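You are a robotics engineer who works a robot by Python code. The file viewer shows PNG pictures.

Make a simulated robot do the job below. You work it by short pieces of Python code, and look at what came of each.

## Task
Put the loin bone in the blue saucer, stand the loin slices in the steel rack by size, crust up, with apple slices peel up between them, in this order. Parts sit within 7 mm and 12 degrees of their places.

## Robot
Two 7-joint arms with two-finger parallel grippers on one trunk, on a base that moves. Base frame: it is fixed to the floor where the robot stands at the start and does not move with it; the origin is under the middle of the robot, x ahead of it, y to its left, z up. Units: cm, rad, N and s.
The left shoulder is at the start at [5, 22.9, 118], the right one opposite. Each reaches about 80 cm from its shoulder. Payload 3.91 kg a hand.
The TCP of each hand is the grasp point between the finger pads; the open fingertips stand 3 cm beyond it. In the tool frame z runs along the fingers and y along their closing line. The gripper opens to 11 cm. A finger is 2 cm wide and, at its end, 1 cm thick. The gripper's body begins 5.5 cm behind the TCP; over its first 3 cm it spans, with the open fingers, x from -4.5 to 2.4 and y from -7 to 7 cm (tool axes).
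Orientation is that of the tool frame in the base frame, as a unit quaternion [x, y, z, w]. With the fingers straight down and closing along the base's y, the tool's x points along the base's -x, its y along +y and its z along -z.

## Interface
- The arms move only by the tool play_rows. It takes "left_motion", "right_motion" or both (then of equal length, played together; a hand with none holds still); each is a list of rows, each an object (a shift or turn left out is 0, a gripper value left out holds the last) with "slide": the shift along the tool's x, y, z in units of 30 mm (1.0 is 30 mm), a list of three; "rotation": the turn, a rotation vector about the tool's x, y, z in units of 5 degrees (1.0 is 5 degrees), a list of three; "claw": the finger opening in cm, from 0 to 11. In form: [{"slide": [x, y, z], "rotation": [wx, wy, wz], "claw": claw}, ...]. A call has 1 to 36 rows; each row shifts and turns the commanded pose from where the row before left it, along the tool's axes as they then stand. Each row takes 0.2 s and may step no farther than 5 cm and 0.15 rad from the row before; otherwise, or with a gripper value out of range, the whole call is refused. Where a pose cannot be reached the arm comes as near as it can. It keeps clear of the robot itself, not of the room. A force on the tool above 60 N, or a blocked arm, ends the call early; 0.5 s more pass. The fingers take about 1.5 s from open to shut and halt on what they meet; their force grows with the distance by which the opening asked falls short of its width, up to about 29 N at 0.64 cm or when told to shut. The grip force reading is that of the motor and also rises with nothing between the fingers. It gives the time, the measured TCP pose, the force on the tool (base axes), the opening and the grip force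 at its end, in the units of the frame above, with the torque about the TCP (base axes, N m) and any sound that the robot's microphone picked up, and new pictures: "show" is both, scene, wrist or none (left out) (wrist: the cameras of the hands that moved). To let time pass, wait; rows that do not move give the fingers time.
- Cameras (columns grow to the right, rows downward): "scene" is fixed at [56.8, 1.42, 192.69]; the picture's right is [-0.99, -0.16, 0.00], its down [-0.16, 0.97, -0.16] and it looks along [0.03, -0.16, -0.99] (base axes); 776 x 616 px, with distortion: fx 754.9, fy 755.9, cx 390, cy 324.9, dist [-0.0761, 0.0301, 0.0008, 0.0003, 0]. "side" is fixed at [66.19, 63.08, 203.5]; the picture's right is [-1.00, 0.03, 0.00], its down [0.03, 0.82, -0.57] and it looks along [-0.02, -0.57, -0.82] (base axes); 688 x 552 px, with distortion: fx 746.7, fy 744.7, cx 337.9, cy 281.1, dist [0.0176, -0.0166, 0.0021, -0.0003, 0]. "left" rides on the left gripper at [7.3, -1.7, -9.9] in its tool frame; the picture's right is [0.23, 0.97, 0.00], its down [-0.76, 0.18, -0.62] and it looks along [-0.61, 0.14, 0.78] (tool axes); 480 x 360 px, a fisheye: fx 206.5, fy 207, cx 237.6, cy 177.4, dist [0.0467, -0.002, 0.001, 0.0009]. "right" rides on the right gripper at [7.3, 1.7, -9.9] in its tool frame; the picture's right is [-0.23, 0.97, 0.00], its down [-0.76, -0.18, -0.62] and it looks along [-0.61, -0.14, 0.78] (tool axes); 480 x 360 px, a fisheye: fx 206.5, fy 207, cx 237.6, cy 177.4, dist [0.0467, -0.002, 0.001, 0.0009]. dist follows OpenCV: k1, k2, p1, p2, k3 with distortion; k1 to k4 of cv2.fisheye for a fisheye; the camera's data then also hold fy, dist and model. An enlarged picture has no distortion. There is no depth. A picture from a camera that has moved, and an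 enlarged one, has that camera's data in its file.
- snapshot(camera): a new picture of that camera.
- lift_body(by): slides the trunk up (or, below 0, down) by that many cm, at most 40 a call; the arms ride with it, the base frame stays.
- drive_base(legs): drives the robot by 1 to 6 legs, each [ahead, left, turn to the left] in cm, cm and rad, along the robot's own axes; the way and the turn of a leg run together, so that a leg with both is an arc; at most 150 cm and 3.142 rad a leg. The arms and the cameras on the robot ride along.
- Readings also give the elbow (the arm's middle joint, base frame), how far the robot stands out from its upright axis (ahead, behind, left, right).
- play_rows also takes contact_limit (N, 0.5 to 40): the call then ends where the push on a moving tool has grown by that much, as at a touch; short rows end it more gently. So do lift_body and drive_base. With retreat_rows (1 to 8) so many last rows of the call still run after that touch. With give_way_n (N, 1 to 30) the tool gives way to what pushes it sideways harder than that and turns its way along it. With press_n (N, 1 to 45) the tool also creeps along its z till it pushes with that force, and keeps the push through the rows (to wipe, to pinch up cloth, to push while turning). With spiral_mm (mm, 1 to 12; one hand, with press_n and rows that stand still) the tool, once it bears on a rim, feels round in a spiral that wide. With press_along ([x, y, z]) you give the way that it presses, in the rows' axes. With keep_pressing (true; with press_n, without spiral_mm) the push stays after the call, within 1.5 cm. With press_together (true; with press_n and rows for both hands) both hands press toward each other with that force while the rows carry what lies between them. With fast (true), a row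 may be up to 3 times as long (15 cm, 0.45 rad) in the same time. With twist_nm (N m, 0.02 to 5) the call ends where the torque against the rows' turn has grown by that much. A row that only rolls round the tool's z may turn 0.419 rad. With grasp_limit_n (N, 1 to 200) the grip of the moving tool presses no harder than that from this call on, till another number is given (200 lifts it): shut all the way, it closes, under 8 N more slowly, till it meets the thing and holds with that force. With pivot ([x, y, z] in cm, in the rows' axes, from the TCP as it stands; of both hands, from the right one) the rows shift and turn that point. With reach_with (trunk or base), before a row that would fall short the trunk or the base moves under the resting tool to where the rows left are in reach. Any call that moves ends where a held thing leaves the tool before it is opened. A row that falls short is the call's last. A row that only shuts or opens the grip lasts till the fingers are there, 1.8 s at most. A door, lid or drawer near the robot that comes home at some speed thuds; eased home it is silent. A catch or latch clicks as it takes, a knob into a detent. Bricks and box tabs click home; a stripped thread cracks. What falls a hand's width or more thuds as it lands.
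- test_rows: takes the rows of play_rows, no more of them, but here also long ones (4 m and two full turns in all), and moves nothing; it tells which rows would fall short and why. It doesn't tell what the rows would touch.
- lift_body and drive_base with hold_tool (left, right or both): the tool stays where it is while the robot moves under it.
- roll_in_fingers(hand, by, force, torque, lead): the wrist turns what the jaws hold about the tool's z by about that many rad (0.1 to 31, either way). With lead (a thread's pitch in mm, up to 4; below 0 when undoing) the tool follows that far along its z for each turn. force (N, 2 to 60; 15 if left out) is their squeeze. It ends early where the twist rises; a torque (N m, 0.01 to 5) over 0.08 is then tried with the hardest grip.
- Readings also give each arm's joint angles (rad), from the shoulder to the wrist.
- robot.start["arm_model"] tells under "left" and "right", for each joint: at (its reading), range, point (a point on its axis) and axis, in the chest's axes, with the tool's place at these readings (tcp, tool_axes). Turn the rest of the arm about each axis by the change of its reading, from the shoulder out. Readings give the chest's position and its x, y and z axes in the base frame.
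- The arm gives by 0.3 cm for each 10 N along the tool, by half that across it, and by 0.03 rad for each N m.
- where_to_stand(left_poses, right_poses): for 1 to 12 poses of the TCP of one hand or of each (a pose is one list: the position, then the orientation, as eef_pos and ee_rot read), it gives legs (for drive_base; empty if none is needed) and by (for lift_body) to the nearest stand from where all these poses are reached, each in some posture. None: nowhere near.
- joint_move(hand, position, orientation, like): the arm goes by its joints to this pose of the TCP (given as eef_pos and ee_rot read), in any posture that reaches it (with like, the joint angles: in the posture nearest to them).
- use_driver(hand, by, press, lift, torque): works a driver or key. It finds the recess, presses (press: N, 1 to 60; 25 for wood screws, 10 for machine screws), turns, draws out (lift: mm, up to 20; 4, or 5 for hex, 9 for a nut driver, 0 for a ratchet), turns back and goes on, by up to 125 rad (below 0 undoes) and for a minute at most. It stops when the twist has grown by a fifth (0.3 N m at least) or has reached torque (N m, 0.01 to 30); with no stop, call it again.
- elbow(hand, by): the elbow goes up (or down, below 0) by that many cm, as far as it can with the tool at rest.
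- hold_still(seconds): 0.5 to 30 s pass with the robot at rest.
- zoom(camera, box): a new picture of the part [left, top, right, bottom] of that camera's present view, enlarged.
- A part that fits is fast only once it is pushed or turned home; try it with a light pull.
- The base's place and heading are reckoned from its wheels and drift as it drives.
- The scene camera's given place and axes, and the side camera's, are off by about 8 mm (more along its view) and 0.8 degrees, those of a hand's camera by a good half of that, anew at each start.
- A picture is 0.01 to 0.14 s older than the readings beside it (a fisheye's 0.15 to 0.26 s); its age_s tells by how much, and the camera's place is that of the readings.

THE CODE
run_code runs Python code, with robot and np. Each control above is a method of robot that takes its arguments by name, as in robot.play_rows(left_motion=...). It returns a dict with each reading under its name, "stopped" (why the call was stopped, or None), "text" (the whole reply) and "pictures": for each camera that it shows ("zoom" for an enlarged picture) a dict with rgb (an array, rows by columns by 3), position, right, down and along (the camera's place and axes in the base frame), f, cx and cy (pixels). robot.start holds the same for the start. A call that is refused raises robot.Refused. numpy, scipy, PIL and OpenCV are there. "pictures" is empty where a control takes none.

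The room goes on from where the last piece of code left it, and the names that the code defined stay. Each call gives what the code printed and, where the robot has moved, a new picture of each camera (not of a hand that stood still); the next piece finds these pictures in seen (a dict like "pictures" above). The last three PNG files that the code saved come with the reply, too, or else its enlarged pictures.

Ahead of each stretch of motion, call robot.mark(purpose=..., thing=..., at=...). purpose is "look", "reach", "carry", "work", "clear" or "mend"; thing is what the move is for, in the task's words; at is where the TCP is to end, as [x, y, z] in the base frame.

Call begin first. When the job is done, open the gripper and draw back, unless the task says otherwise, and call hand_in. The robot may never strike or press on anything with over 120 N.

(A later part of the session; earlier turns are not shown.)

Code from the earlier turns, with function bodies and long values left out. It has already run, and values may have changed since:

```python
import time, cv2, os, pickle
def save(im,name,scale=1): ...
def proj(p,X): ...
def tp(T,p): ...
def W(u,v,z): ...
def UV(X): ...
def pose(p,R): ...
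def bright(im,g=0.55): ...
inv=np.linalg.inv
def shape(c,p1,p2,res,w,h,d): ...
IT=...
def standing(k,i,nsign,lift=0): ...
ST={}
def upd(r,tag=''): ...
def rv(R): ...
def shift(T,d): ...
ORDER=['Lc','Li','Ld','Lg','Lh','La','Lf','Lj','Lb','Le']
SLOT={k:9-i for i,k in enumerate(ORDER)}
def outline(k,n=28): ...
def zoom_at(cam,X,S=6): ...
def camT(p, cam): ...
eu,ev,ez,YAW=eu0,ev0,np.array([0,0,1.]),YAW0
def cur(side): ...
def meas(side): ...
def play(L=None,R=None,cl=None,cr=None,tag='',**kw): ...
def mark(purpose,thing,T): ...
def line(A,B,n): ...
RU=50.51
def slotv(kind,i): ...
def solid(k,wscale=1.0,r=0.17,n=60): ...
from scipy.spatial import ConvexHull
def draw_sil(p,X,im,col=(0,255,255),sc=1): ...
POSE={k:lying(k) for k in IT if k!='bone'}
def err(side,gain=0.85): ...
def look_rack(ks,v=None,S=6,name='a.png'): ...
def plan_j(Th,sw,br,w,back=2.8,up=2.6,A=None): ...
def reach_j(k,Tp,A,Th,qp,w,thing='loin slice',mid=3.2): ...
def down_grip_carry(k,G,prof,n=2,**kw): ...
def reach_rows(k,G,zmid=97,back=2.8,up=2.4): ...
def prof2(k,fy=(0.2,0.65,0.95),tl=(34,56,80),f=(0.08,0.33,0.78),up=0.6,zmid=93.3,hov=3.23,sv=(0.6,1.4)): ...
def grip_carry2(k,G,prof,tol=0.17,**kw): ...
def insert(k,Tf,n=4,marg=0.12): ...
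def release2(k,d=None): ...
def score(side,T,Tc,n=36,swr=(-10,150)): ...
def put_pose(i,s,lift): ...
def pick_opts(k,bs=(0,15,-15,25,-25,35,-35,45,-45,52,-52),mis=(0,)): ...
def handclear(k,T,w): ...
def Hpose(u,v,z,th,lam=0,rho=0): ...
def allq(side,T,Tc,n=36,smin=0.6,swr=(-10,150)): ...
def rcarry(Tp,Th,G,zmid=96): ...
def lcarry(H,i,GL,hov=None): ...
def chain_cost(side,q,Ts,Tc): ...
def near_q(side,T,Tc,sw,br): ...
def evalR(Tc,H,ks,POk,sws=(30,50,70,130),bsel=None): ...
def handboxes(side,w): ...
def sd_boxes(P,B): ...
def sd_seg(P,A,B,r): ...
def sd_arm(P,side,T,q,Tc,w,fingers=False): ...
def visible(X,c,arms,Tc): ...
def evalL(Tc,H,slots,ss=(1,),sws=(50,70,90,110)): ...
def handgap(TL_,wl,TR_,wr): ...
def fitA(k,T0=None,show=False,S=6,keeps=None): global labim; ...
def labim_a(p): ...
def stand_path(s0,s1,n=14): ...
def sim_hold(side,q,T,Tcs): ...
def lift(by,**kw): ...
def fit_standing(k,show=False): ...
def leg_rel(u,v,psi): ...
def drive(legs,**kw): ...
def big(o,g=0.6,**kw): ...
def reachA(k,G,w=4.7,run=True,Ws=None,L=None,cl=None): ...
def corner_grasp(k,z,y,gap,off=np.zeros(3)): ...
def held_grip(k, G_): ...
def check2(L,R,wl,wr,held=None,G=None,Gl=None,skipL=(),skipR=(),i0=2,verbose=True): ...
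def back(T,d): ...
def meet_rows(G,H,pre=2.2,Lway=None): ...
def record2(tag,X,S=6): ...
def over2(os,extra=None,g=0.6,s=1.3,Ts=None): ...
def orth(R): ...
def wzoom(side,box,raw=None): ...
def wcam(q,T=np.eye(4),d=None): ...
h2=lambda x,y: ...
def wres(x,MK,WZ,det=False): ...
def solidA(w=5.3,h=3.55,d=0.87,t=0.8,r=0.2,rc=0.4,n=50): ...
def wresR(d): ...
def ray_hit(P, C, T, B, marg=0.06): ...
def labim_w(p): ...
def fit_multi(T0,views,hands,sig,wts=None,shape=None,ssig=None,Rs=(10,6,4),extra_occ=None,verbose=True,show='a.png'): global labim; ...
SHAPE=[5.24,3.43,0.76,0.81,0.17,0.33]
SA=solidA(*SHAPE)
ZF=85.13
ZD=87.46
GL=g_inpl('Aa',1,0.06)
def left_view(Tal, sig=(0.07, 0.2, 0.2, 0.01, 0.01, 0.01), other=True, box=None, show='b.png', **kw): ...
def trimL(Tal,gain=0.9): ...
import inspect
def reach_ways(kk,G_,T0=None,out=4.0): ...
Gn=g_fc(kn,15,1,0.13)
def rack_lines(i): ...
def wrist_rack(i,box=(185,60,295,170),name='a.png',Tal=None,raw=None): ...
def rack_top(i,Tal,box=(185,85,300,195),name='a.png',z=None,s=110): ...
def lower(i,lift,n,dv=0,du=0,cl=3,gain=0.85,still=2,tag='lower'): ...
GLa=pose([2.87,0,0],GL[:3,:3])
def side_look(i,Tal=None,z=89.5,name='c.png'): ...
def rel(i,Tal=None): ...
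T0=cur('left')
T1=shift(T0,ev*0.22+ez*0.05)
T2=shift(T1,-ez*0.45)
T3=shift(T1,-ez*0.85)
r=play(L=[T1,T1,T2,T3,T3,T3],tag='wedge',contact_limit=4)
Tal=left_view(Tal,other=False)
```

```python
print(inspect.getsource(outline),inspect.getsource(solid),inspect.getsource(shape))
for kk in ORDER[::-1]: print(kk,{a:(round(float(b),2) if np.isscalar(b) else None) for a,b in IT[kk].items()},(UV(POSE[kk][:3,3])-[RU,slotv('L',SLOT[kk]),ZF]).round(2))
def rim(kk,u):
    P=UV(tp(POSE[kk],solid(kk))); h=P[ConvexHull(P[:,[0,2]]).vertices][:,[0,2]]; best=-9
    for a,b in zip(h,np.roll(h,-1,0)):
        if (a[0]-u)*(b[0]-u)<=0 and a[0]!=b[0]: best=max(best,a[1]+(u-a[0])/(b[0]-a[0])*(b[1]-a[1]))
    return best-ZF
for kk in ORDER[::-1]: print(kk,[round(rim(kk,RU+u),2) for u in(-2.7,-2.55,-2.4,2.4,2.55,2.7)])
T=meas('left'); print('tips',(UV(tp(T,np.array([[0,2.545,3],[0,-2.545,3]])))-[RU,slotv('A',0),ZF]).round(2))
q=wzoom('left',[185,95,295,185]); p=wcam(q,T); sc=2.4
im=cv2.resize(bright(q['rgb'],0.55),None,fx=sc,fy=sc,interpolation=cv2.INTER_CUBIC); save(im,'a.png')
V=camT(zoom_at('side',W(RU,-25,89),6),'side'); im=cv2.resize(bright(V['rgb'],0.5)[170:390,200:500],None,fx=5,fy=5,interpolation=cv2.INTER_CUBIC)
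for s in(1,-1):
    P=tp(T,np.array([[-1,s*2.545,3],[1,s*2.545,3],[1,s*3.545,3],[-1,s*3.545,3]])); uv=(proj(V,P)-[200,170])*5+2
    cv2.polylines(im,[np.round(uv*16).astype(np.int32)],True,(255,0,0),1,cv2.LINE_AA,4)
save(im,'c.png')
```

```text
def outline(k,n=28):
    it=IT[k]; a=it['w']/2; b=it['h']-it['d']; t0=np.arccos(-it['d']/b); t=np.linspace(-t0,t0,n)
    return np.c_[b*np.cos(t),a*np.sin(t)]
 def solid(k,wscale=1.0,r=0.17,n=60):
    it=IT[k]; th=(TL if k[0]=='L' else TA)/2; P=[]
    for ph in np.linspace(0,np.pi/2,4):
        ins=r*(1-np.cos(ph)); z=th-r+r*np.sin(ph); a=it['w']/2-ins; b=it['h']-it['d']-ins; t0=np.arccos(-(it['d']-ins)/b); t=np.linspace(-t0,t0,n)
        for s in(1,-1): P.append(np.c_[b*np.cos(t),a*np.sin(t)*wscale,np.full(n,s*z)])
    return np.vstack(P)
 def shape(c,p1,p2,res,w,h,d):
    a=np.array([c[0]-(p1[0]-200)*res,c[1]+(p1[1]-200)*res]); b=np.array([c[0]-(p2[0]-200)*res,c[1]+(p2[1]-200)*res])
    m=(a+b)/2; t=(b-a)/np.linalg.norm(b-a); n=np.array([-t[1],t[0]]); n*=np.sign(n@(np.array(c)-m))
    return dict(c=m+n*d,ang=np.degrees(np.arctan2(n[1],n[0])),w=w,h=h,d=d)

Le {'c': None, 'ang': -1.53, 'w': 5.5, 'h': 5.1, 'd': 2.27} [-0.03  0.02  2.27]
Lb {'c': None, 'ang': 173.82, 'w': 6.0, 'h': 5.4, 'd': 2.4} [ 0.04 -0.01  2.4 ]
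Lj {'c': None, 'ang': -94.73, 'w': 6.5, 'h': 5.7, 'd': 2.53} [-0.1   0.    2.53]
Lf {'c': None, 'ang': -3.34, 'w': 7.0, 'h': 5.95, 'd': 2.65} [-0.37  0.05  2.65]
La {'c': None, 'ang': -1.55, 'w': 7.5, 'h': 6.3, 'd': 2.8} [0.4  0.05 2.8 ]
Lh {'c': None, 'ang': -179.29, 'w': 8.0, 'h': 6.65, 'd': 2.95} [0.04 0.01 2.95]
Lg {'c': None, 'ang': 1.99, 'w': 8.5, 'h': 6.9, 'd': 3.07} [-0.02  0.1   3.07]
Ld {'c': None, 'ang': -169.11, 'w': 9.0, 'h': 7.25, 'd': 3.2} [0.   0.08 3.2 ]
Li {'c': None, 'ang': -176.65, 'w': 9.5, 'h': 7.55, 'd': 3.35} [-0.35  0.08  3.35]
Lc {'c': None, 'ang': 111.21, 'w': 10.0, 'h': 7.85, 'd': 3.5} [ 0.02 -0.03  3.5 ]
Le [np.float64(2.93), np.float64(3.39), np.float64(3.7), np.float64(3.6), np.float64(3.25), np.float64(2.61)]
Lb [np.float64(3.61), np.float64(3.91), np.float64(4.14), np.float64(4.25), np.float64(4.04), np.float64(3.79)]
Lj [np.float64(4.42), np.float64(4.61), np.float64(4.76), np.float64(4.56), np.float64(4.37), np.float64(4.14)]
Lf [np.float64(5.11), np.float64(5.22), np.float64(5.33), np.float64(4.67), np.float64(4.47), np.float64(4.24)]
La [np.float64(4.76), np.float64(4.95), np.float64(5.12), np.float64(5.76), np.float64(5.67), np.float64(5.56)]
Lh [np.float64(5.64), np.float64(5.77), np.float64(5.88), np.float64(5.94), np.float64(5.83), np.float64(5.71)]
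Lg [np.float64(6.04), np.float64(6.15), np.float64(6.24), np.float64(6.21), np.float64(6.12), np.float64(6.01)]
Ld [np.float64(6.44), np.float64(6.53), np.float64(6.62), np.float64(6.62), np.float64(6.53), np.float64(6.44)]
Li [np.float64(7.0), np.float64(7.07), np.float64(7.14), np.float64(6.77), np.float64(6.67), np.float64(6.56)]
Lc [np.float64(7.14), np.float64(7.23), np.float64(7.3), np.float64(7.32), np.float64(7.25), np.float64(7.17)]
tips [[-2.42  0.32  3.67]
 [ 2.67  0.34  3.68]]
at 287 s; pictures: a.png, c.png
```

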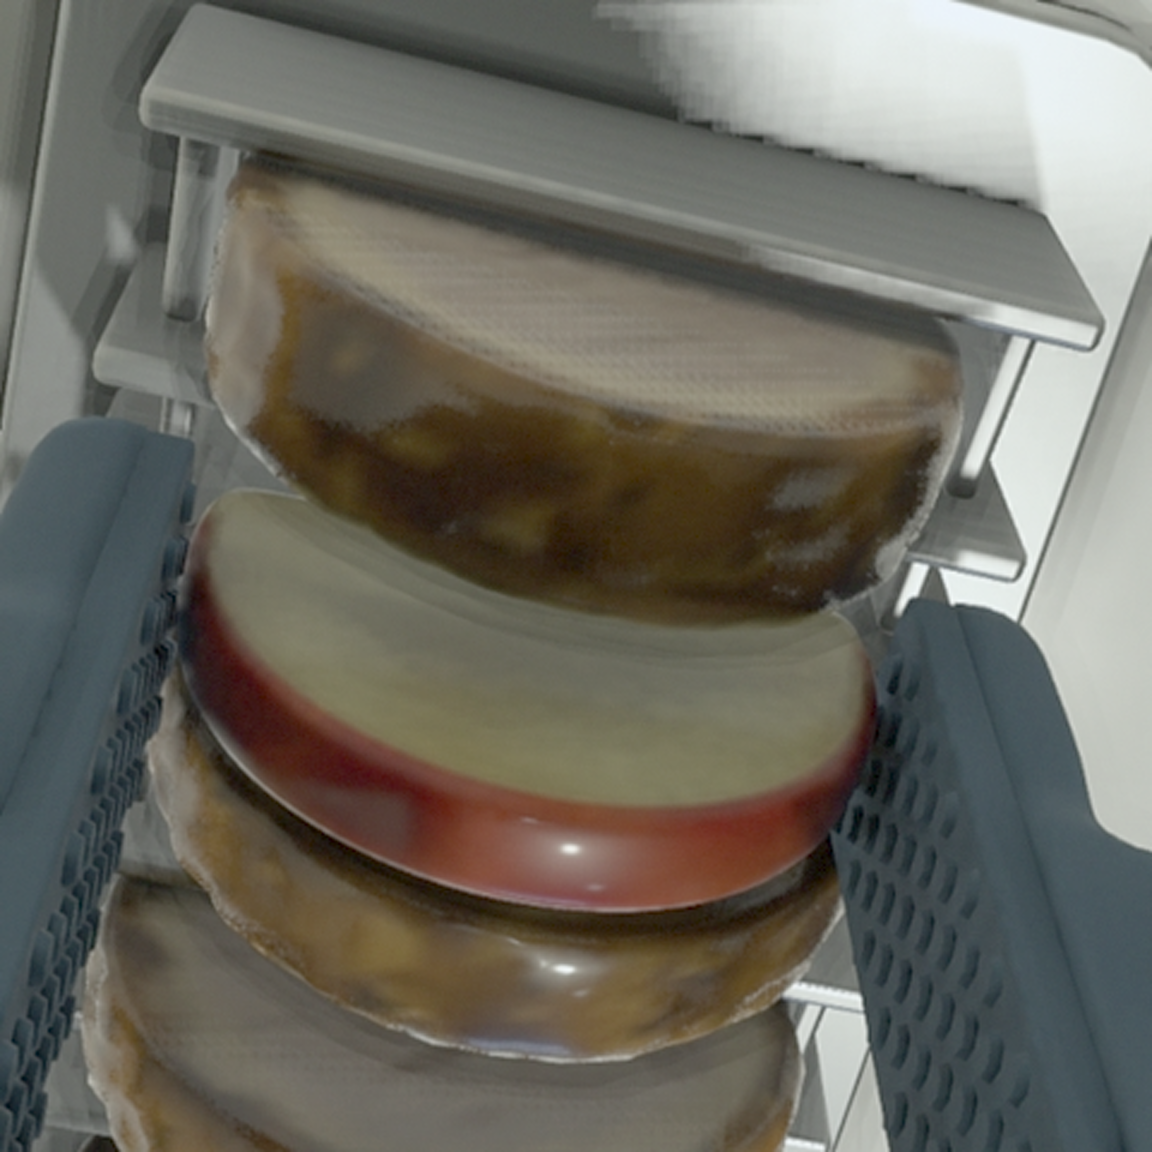

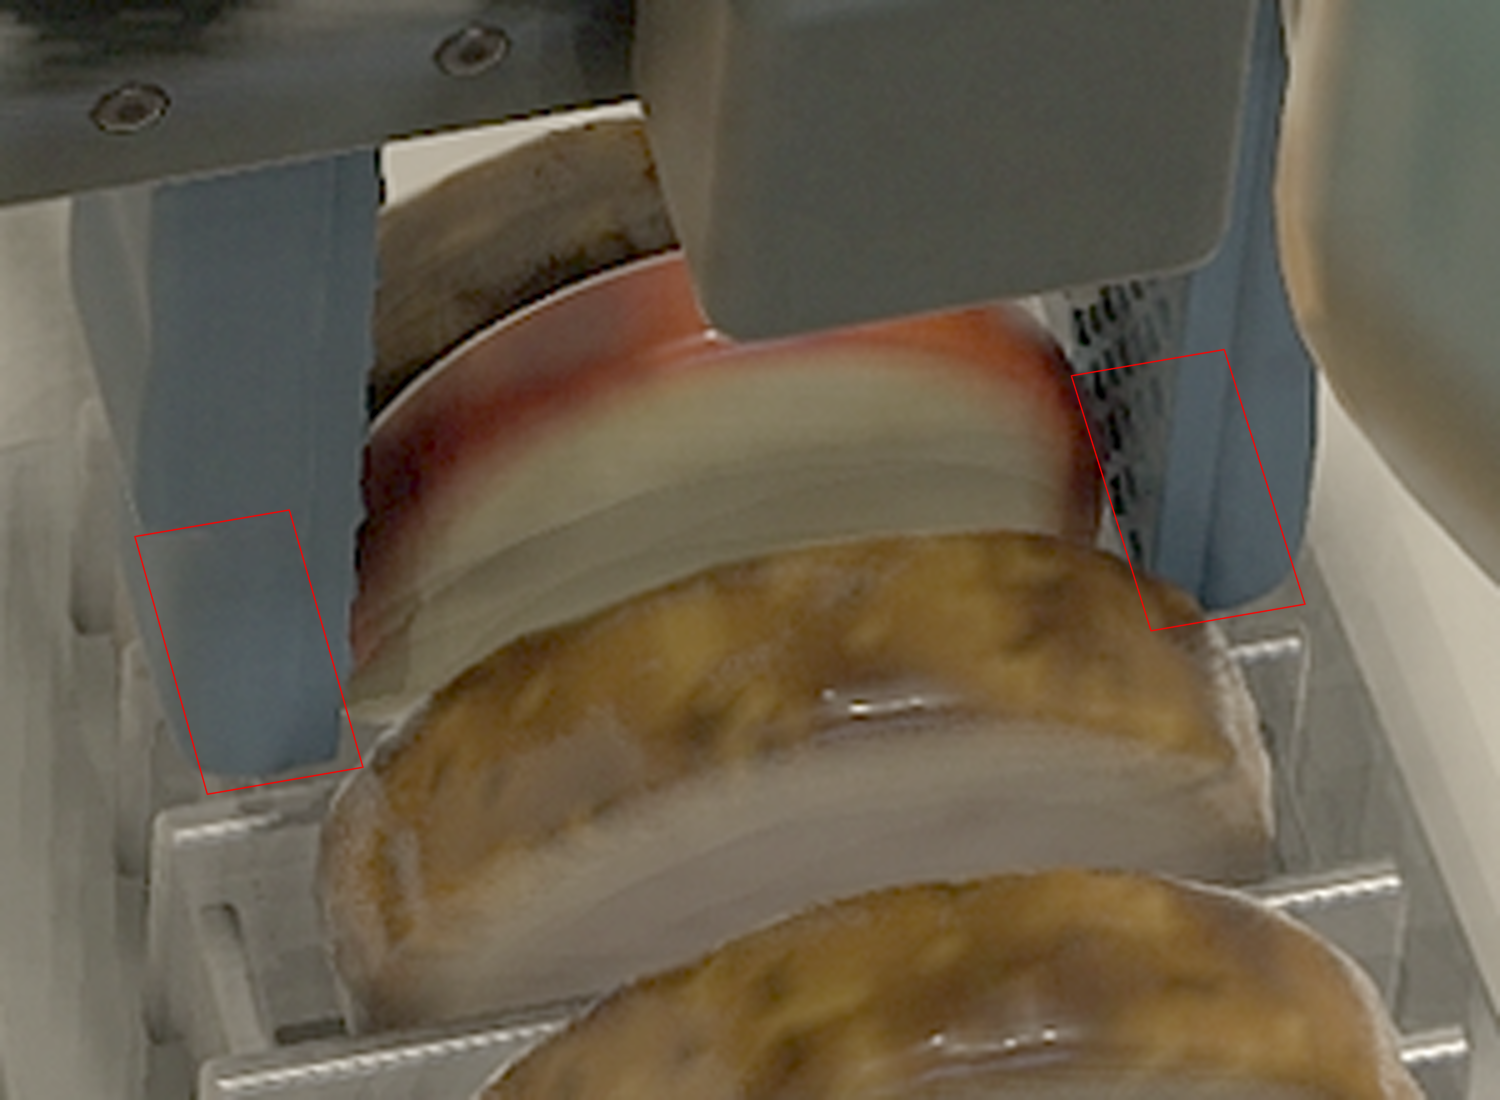

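```python
Tal=inv(GLa)
print(rel(0), UV(cur('left')[:3,3]-meas('left')[:3,3]))
T0=cur('left'); T1=shift(T0,-ev*0.13-eu*0.04); Ts=[T1]+[shift(T1,-ez*d) for d in(0.15,0.35,0.55)]; Ts+=[Ts[-1]]*2
mark('carry','apple slice',Ts[-1])
r=play(L=Ts,tag='wedge',contact_limit=4)
if r['stopped']: upd(robot.hold_still(seconds=0.5))
print(rel(0),UV(ST['left_contact_force']))
def closeups(i,z=89,v=None):
    T=meas('left'); w=ST['left_width']/2
    q=wzoom('left',[185,95,295,185]); a=cv2.resize(bright(q['rgb'],0.55),(900,900),interpolation=cv2.INTER_CUBIC)
    V=camT(zoom_at('side',W(RU,slotv('A',i)+0.3 if v is None else v,z),6),'side'); im=cv2.resize(bright(V['rgb'],0.5)[165:390,200:500],None,fx=4,fy=4,interpolation=cv2.INTER_CUBIC)
    for s in(1,-1):
        P=tp(T,np.array([[-1,s*w,3],[1,s*w,3],[1,s*(w+1),3],[-1,s*(w+1),3]])); uv=(proj(V,P)-[200,165])*4+1.5
        cv2.polylines(im,[np.round(uv*16).astype(np.int32)],True,(255,0,0),1,cv2.LINE_AA,4)
    save(np.hstack([a,im]),'c.png')
rack_top(0,Tal); closeups(0)
```

```text
[0.122 0.329 3.048] [-0.004  0.007 -0.005]
  wedge left at [ 50.45 -25.15  91.46] err [-0.13 -0.07  0.21] [-0.02 -0.03 -0.03] F [ 0.5 -0.2  1.1] w 5.06 gf 5.8 q [ 1.47 -0.21 -2.06  0.98 -1.38  1.12 -0.  ] sw 112
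    t 288.4 stopped None chest z 127.19 []
[-0.055  0.139  2.7  ] [ 0.476 -0.183  1.1  ]
  flat side: du -0.05 dv 0.14 lift 2.70 tilt [-0.2 -0.1  0.2]
at 288 s; pictures: scene, left, side, a.png
```

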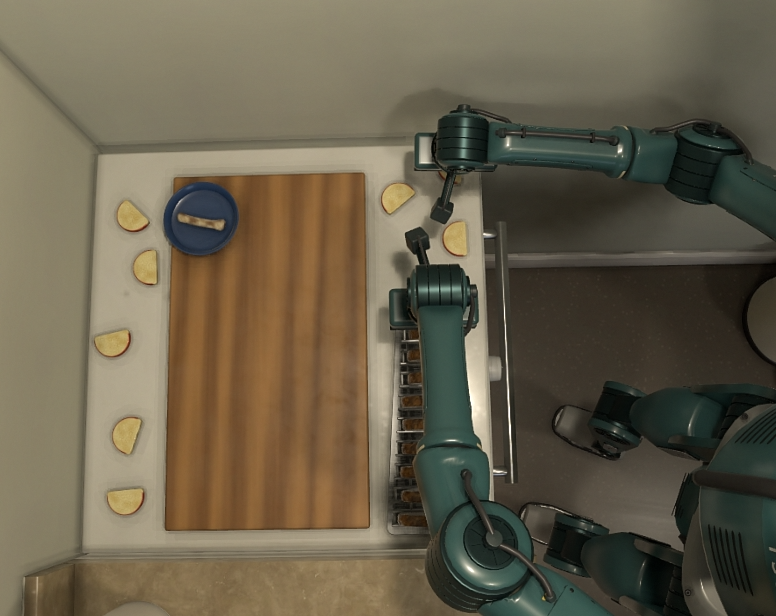

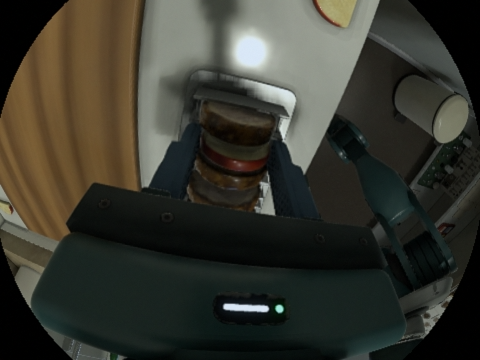

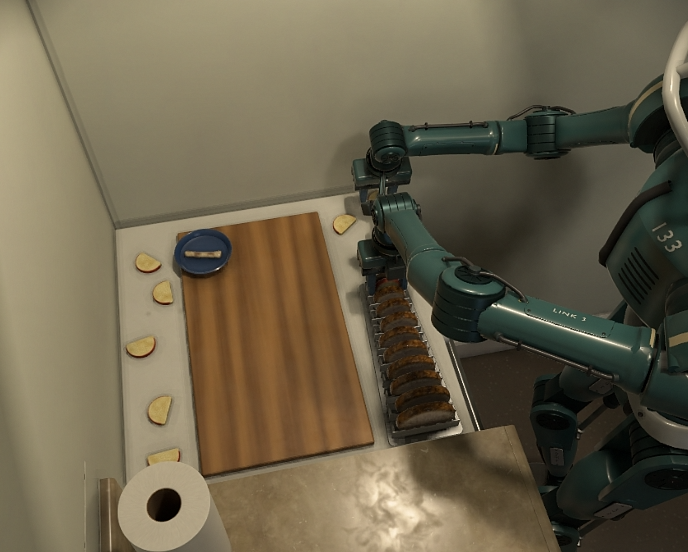

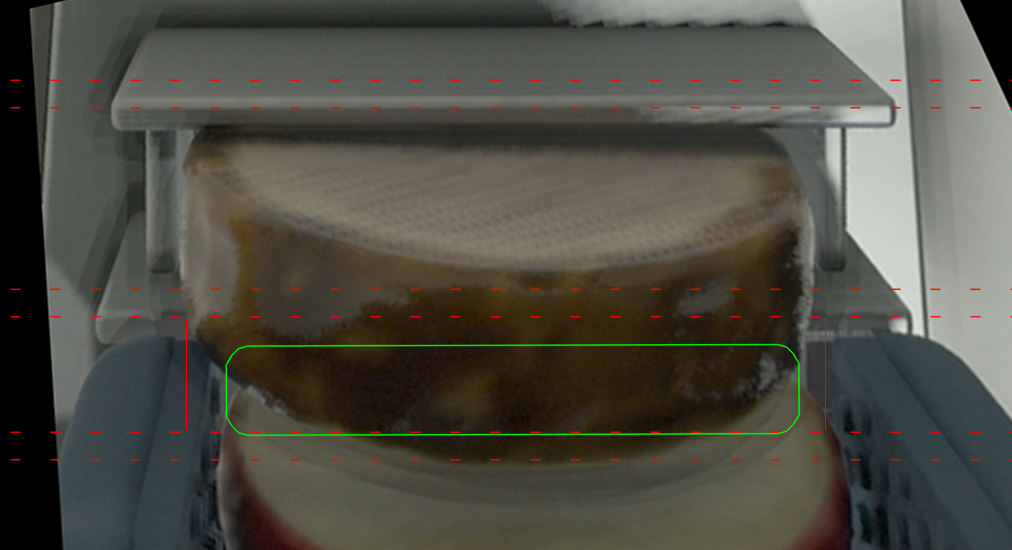

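```python
def closeups(i,z=89,v=None):
    T=meas('left'); w=ST['left_width']/2
    q=wzoom('left',[185,95,295,185]); a=cv2.resize(bright(q['rgb'],0.55),(675,675),interpolation=cv2.INTER_CUBIC)
    V=camT(zoom_at('side',W(RU,slotv('A',i)+0.3 if v is None else v,z),6),'side'); im=cv2.resize(bright(V['rgb'],0.5)[165:390,200:500],None,fx=3,fy=3,interpolation=cv2.INTER_CUBIC)
    for s in(1,-1):
        P=tp(T,np.array([[-1,s*w,3],[1,s*w,3],[1,s*(w+1),3],[-1,s*(w+1),3]])); uv=(proj(V,P)-[200,165])*3+1
        cv2.polylines(im,[np.round(uv*16).astype(np.int32)],True,(255,0,0),1,cv2.LINE_AA,4)
    save(np.hstack([a,im]),'c.png')
T0=cur('left'); T1=shift(T0,ev*0.02+eu*0.03); Ts=[shift(T1,-ez*d) for d in(0.2,0.4,0.58,0.7)]; Ts+=[Ts[-1]]*2
mark('carry','apple slice',Ts[-1])
r=play(L=Ts,tag='in',contact_limit=3.5)
if r['stopped']: upd(robot.hold_still(seconds=0.5))
print(rel(0),UV(ST['left_contact_force']))
rack_top(0,Tal); closeups(0,88.5)
```

```text
in left at [ 50.53 -25.1   91.08] err [-0.08 -0.04  0.53] [ 0.02  0.03 -0.04] F [-0.5 -1.1 -0.3] w 5.06 gf 5.9 q [ 1.46 -0.21 -2.07  0.97 -1.38  1.12 -0.01] sw 112
    t 289.6 stopped stopped in row 4 (left hand): the force on the tool changed by as much as was asked; the commanded pose now lies on the row's line, as far along as the tool got chest z 127.18 ["stopped in row 4 (left hand): the force on the tool changed by as much as was asked; the commanded pose now lies on the row's line, as far along as the tool got"]
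[0.028 0.154 2.33 ] [-0.217 -0.673  0.   ]
  flat side: du 0.03 dv 0.15 lift 2.33 tilt [-0.3 -0.1  0.2]
at 290 s; pictures: scene, side, a.png, c.png
```

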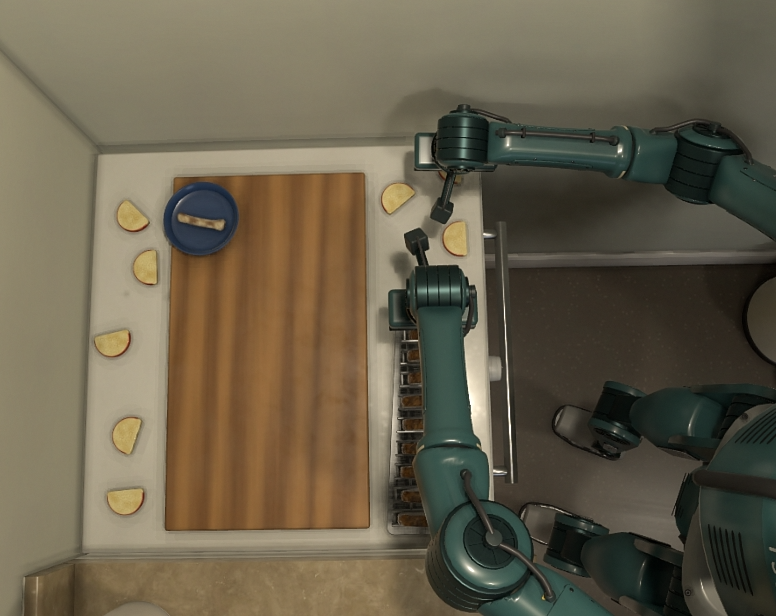

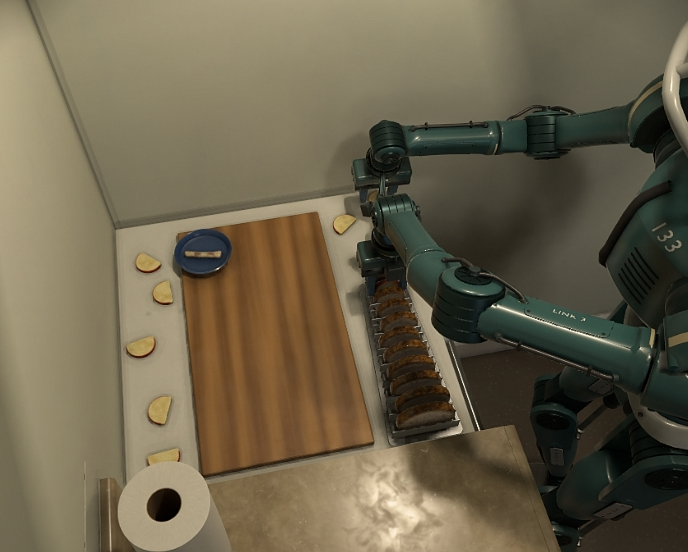

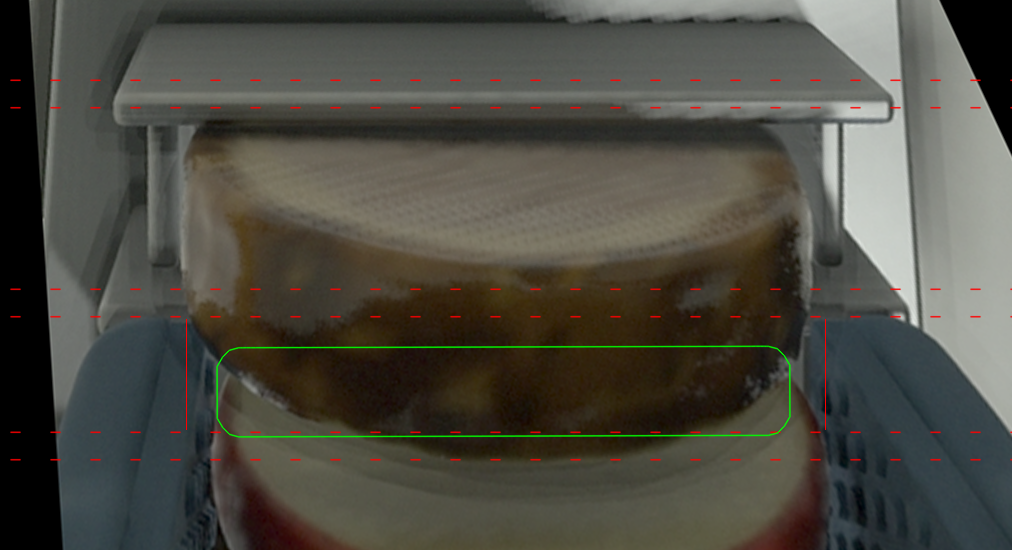

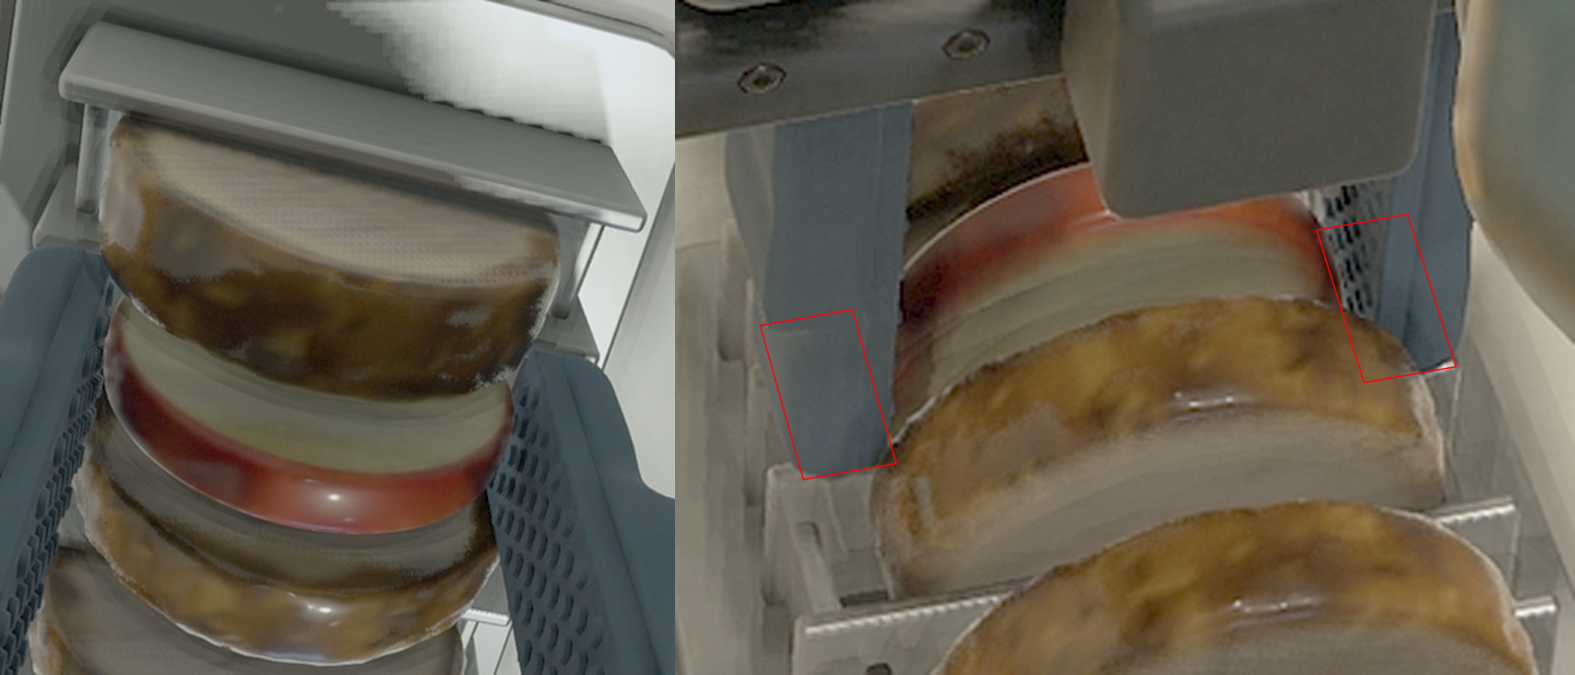

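```python
T0=cur('left'); print(UV(T0[:3,3]-meas('left')[:3,3])); T1=shift(T0,-ev*0.09); Ts=[T1]+[shift(T1,-ez*d) for d in(0.12,0.24,0.34)]; Ts+=[Ts[-1]]*2
mark('carry','apple slice',Ts[-1])
r=play(L=Ts,tag='in',contact_limit=3.5)
if r['stopped']: upd(robot.hold_still(seconds=0.5))
print(rel(0),UV(ST['left_contact_force']))
rack_top(0,Tal); closeups(0,88.5)
```

```text
[ 0.002  0.028 -0.005]
  in left at [ 50.46 -25.11  90.86] err [-0.07  0.08  0.12] [-0.03 -0.04  0.  ] F [-0.7 -0.6  0.8] w 5.06 gf 5.7 q [ 1.46 -0.22 -2.07  0.96 -1.39  1.12 -0.01] sw 112
    t 291.6 stopped None chest z 127.19 []
[-0.04   0.178  2.101] [-0.709 -0.589  0.8  ]
  flat side: du -0.04 dv 0.18 lift 2.10 tilt [-0.2 -0.1  0.2]
at 292 s; pictures: scene, left, side, a.png, c.png
```

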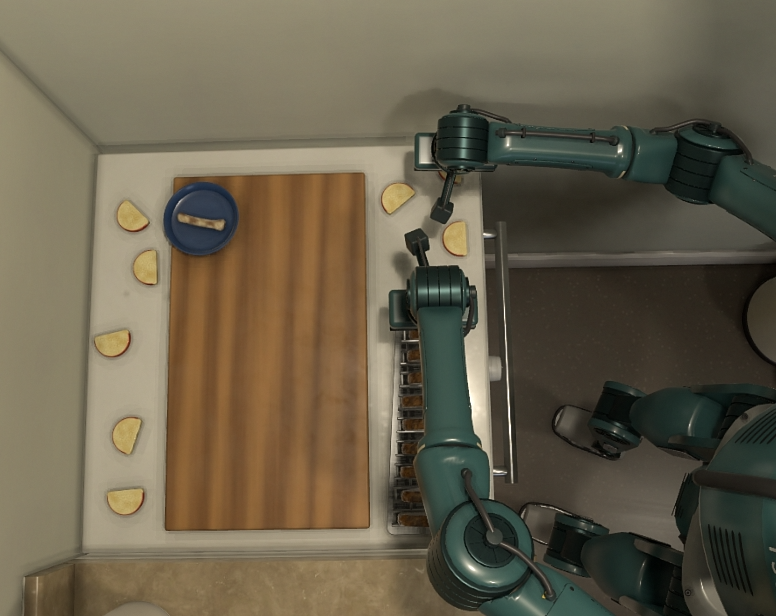

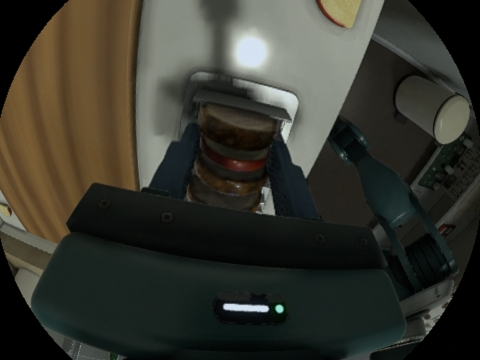

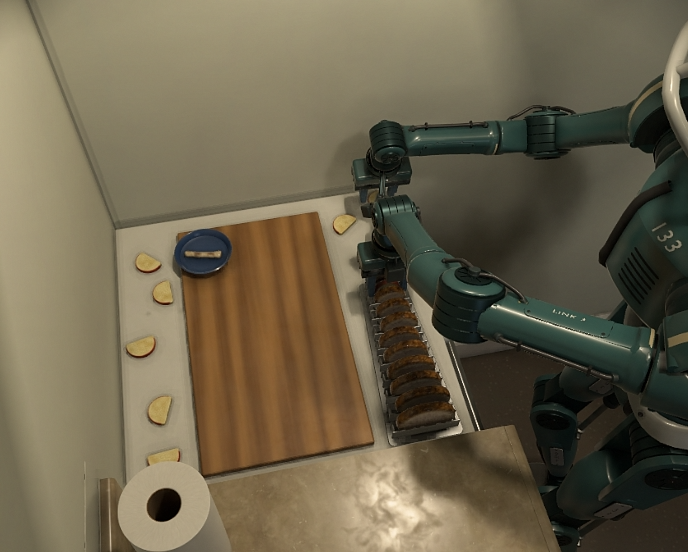

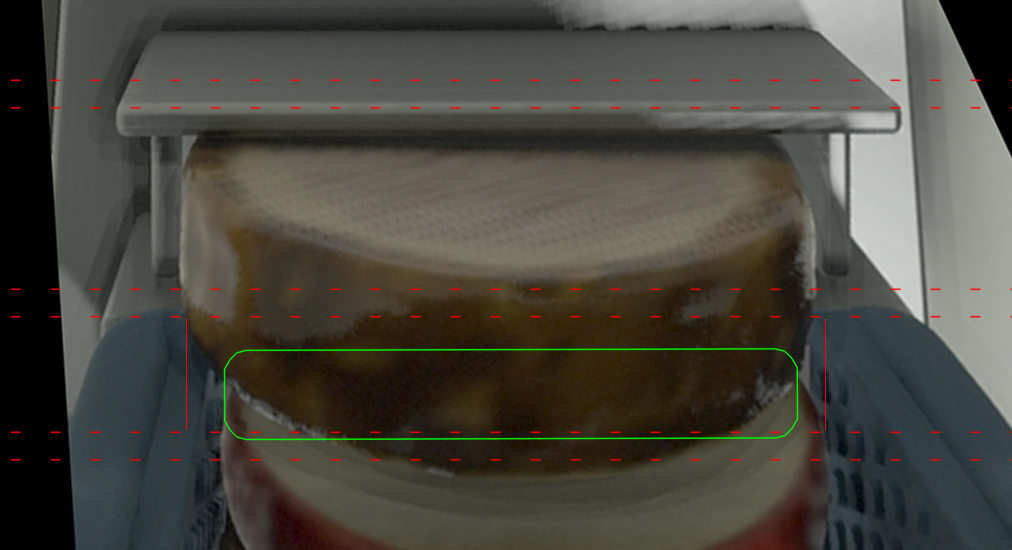

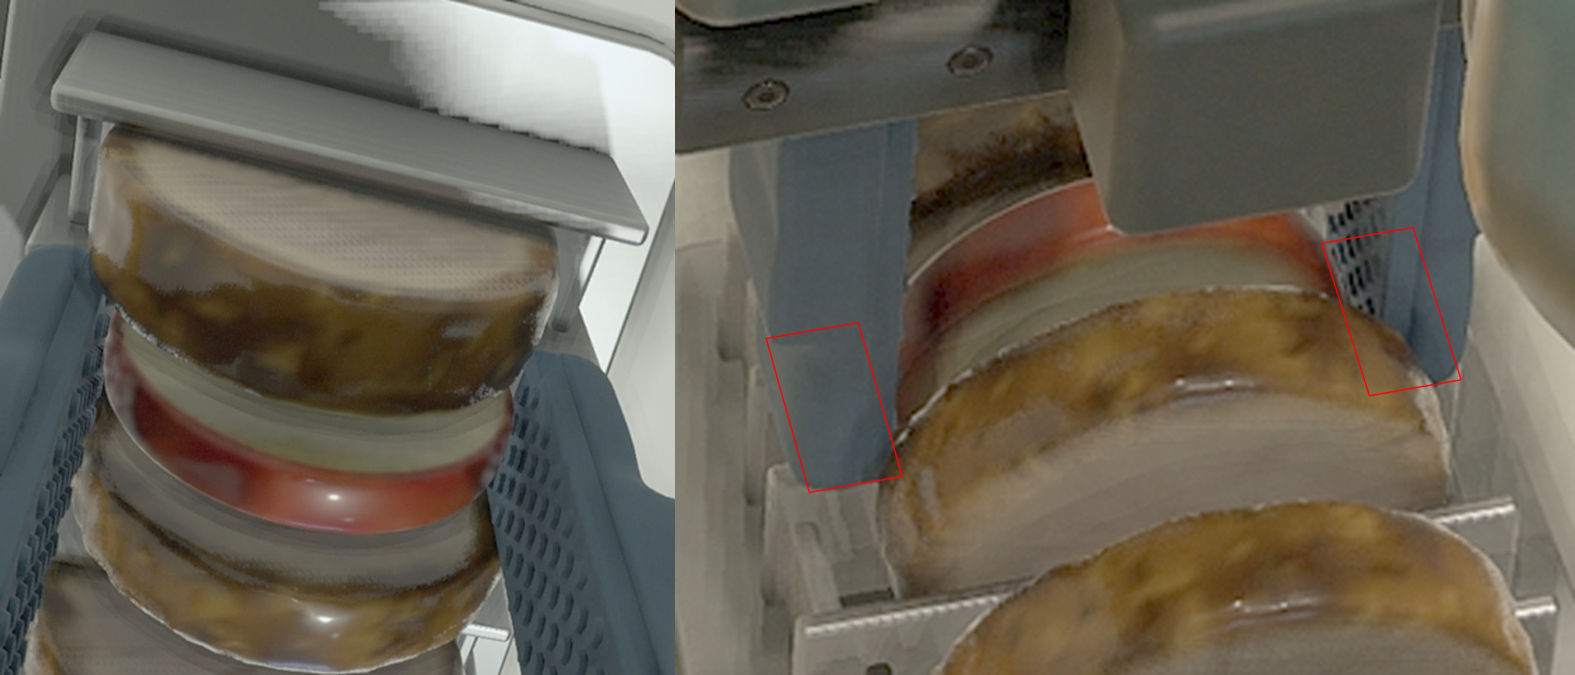

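```python
T0=cur('left'); mark('clear','apple slice',shift(T0,ez*5))
r=play(L=[T0]*4,cl=[5.5,None,None,None],tag='open')
closeups(0,88.5); rack_top(0,Tal)
```

```text
open left at [ 50.54 -25.11  90.88] err [0.   0.08 0.13] [ 0.17 -0.08  0.09] F [-0.5 -1.3  1.1] w 5.43 gf 0.1 q [ 1.46 -0.22 -2.07  0.96 -1.38  1.12 -0.01] sw 112
    t 292.5 stopped None chest z 127.19 []
  flat side: du 0.04 dv 0.19 lift 2.12 tilt [-0.  -0.2  0.3]
at 293 s; pictures: scene, left, side, c.png, a.png
```

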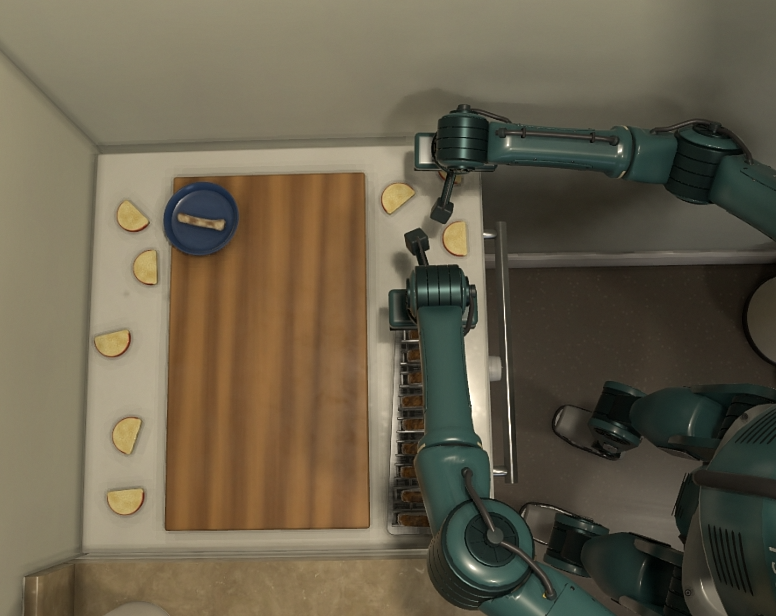

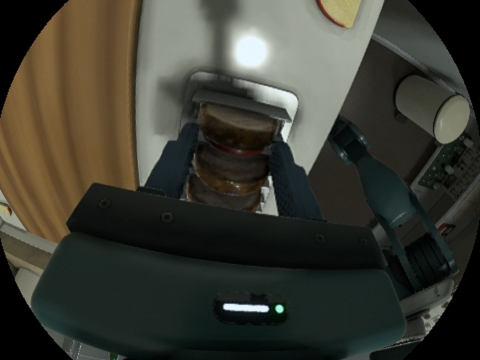

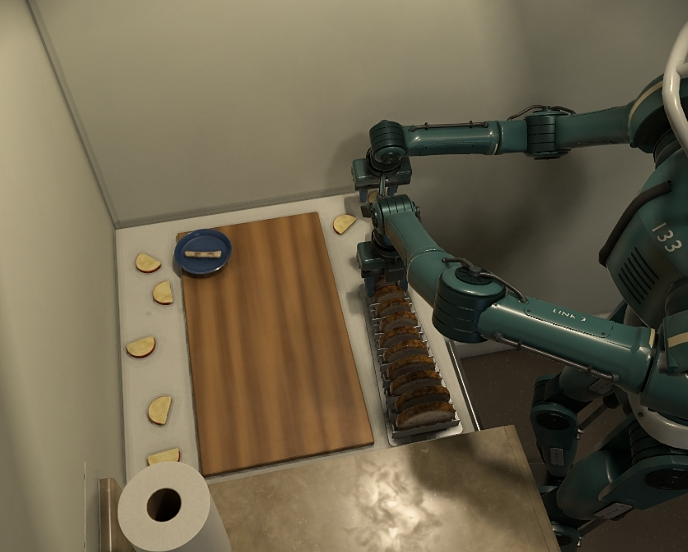

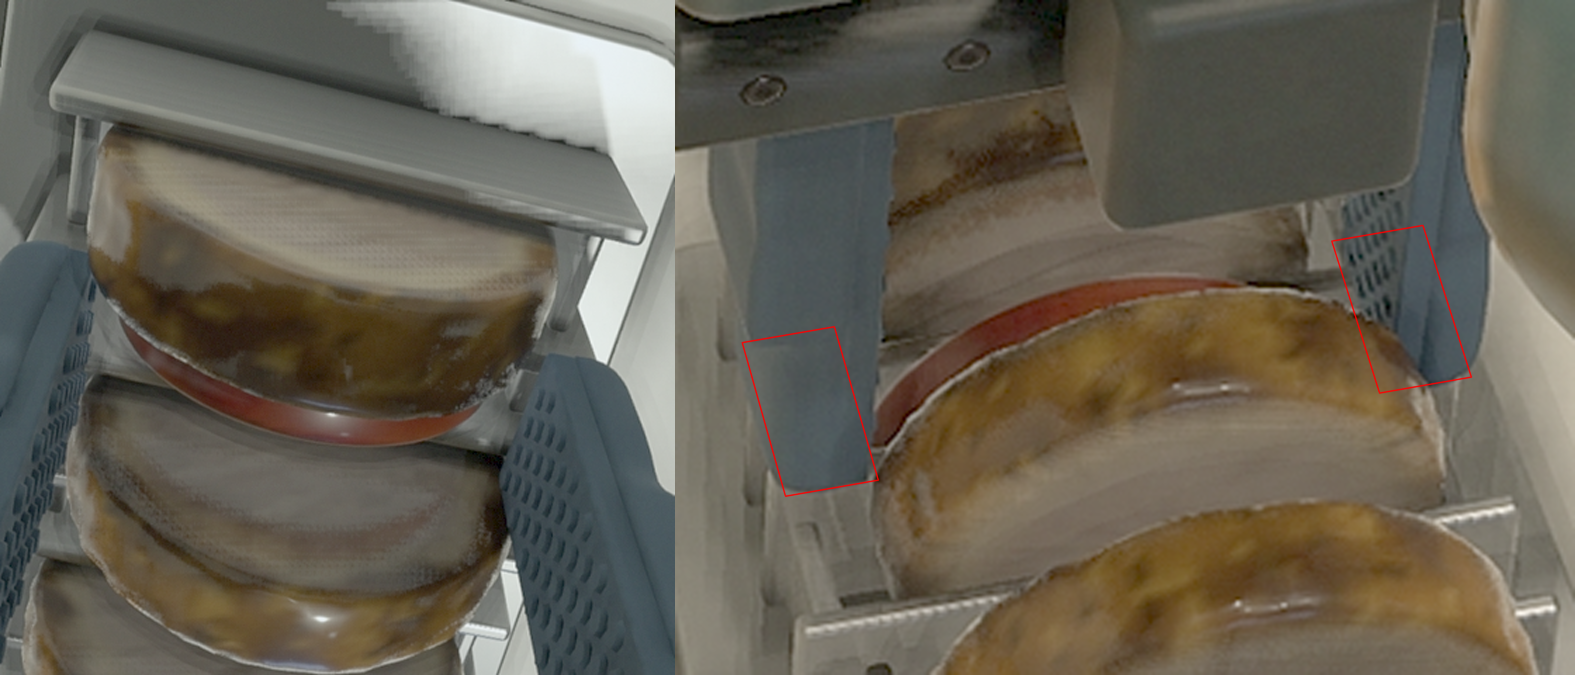

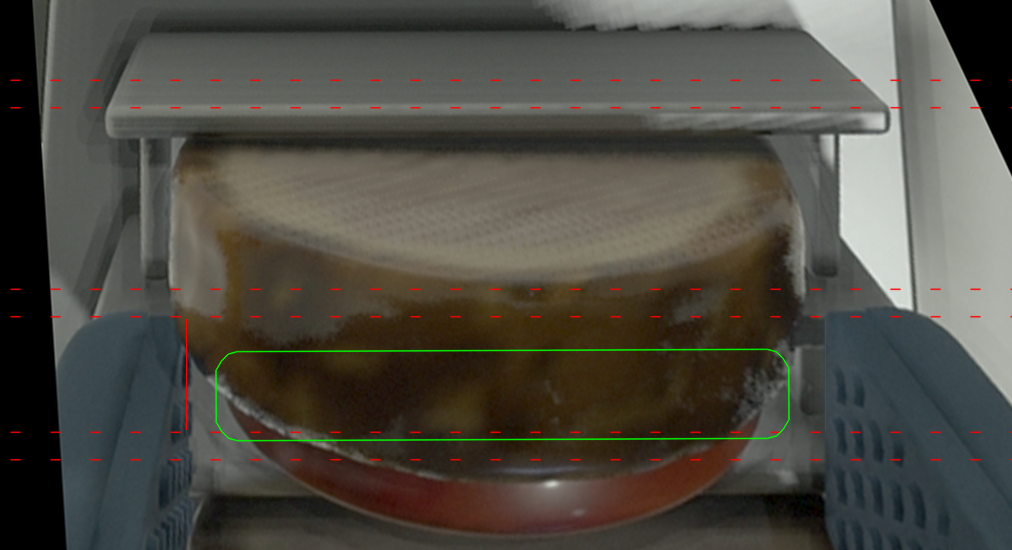

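```python
POSE['Ad']=standing('Ad',0,-1); PLACED={'Ad':0}
k='Aa'; G_=Gn
print(BOXR if 'BOXR' in globals() else None)
def right_view(Tw,sig=(.3,.3,.1,.01,.01,.06),box=(190,85,300,195),show='b.png'):
    q=wzoom('right',list(box)); T=meas('right'); Tar=fit_multi(inv(T)@Tw,[wcam(q)],[('right',np.eye(4),ST['right_width'])],sig,Rs=(16,8,4),show=show); return T@Tar
Tw=right_view(POSE[k]); print(UV(Tw[:3,3]).round(2),UV(POSE[k][:3,3]).round(2))
T0=cur('left'); Lup=line(T0,shift(T0,ez*4.5),5)
Tp=shift(POSE[k]@G_,-err('right')); R=line(cur('right'),Tp,4)
print(min(handgap(a,5.5,Tp,4.7) for a in Lup))
```

```text
None
  shift [0.05 0.29 0.34] turn [0.4 0.2 0.3] n [90] inl 0.98 
[ 45.66 -49.15  85.44] [ 45.6  -49.44  85.1 ]
3.7694569319627624
at 293 s; pictures: b.png
```

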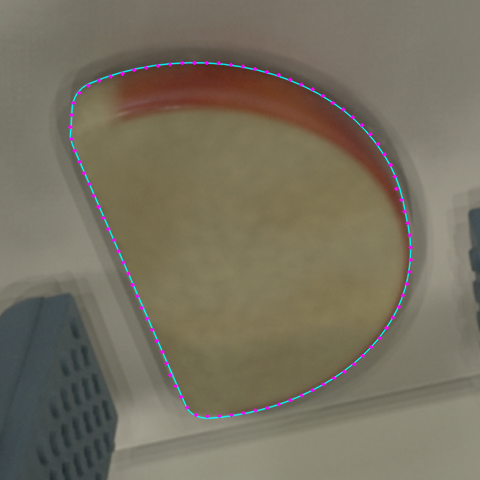

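```python
def fit_size(k,T0,views,hands,show='b.png'):
    best=None
    for sc in np.arange(0.96,1.065,0.01):
        sh=np.array(SHAPE,float); sh[:3]*=sc
        T=fit_multi(T0,views,hands,(.3,.3,.01,.003,.003,.06),shape=sh,Rs=(16,8,4),show=None,verbose=False)
        X=tp(T,solidA(*sh)); 
    return None
q=wzoom('right',[190,85,300,195]); T=meas('right')
Tw=fit_multi(POSE[k],[wcam(q,T)],[('right',T,4.7)],(.3,.3,.01,.003,.003,.06),ssig=(.15,.15,.05,.02,.01,.01),Rs=(16,8,4),show='b.png'); print(UV(Tw[:3,3]).round(2))
```

```text
  shift [0.02 0.01 0.  ] turn [-0.   0.   0.3] n [90] inl 0.99 [5.36 3.55 0.83 0.82 0.17 0.33]
[ 45.62 -49.44  85.1 ]
at 293 s; pictures: b.png
```

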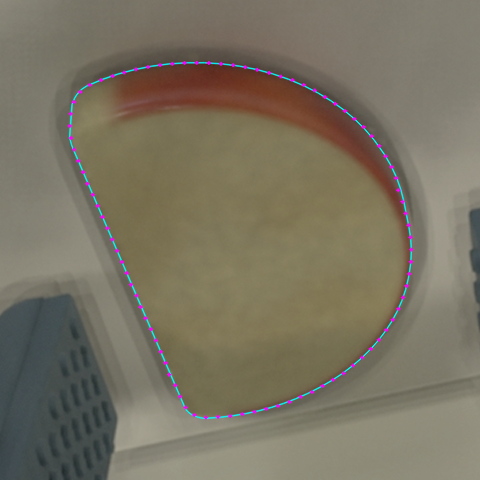

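```python
def up_and_pick(k,G_,up=4.5,n=5,extra=0.04):
    T0=cur('left'); Lup=line(T0,shift(T0,ez*up),n); Tp=shift(POSE[k]@G_,-err('right')+ez*extra); R=line(cur('right'),Tp,n)
    mark('reach','apple slice',Tp); r=play(L=Lup,R=R,tag='up/down',contact_limit=4); return r
r=up_and_pick(k,G_)
if not r['stopped']:
    r=play(R=[cur('right')],cr=0,grasp_limit_n=7,tag='close')
look_rack(['Le','Ad','Lb'],name='c.png')
```

```text
up/down left at [ 50.62 -25.2   95.4 ] err [ 0.08 -0.01  0.15] [ 0.18 -0.1   0.02] F [-0.2 -0.1 -0.2] w 5.43 gf 0.1 q [ 1.55 -0.19 -2.02  1.04 -1.35  1.18  0.01] sw 112
  up/down right at [ 46.52 -49.19  88.12] err [-0.02  0.21  0.09] [ 0.21 -0.08  0.23] F [-0.2 -0.1 -0.7] w 4.72 gf 0.1 q [ 0.62  0.53 -0.58  1.31  0.47 -1.64  1.53] sw 46
    t 294.7 stopped None chest z 127.19 []
  close right at [ 46.54 -49.24  88.15] err [0.   0.16 0.12] [ 0.19 -0.1   0.27] F [0.1 0.6 0.8] w 3.46 gf 4.1 q [ 0.62  0.53 -0.58  1.31  0.47 -1.64  1.53] sw 46
    t 295.9 stopped None chest z 127.19 []
at 296 s; pictures: scene, right, left, side, c.png
```

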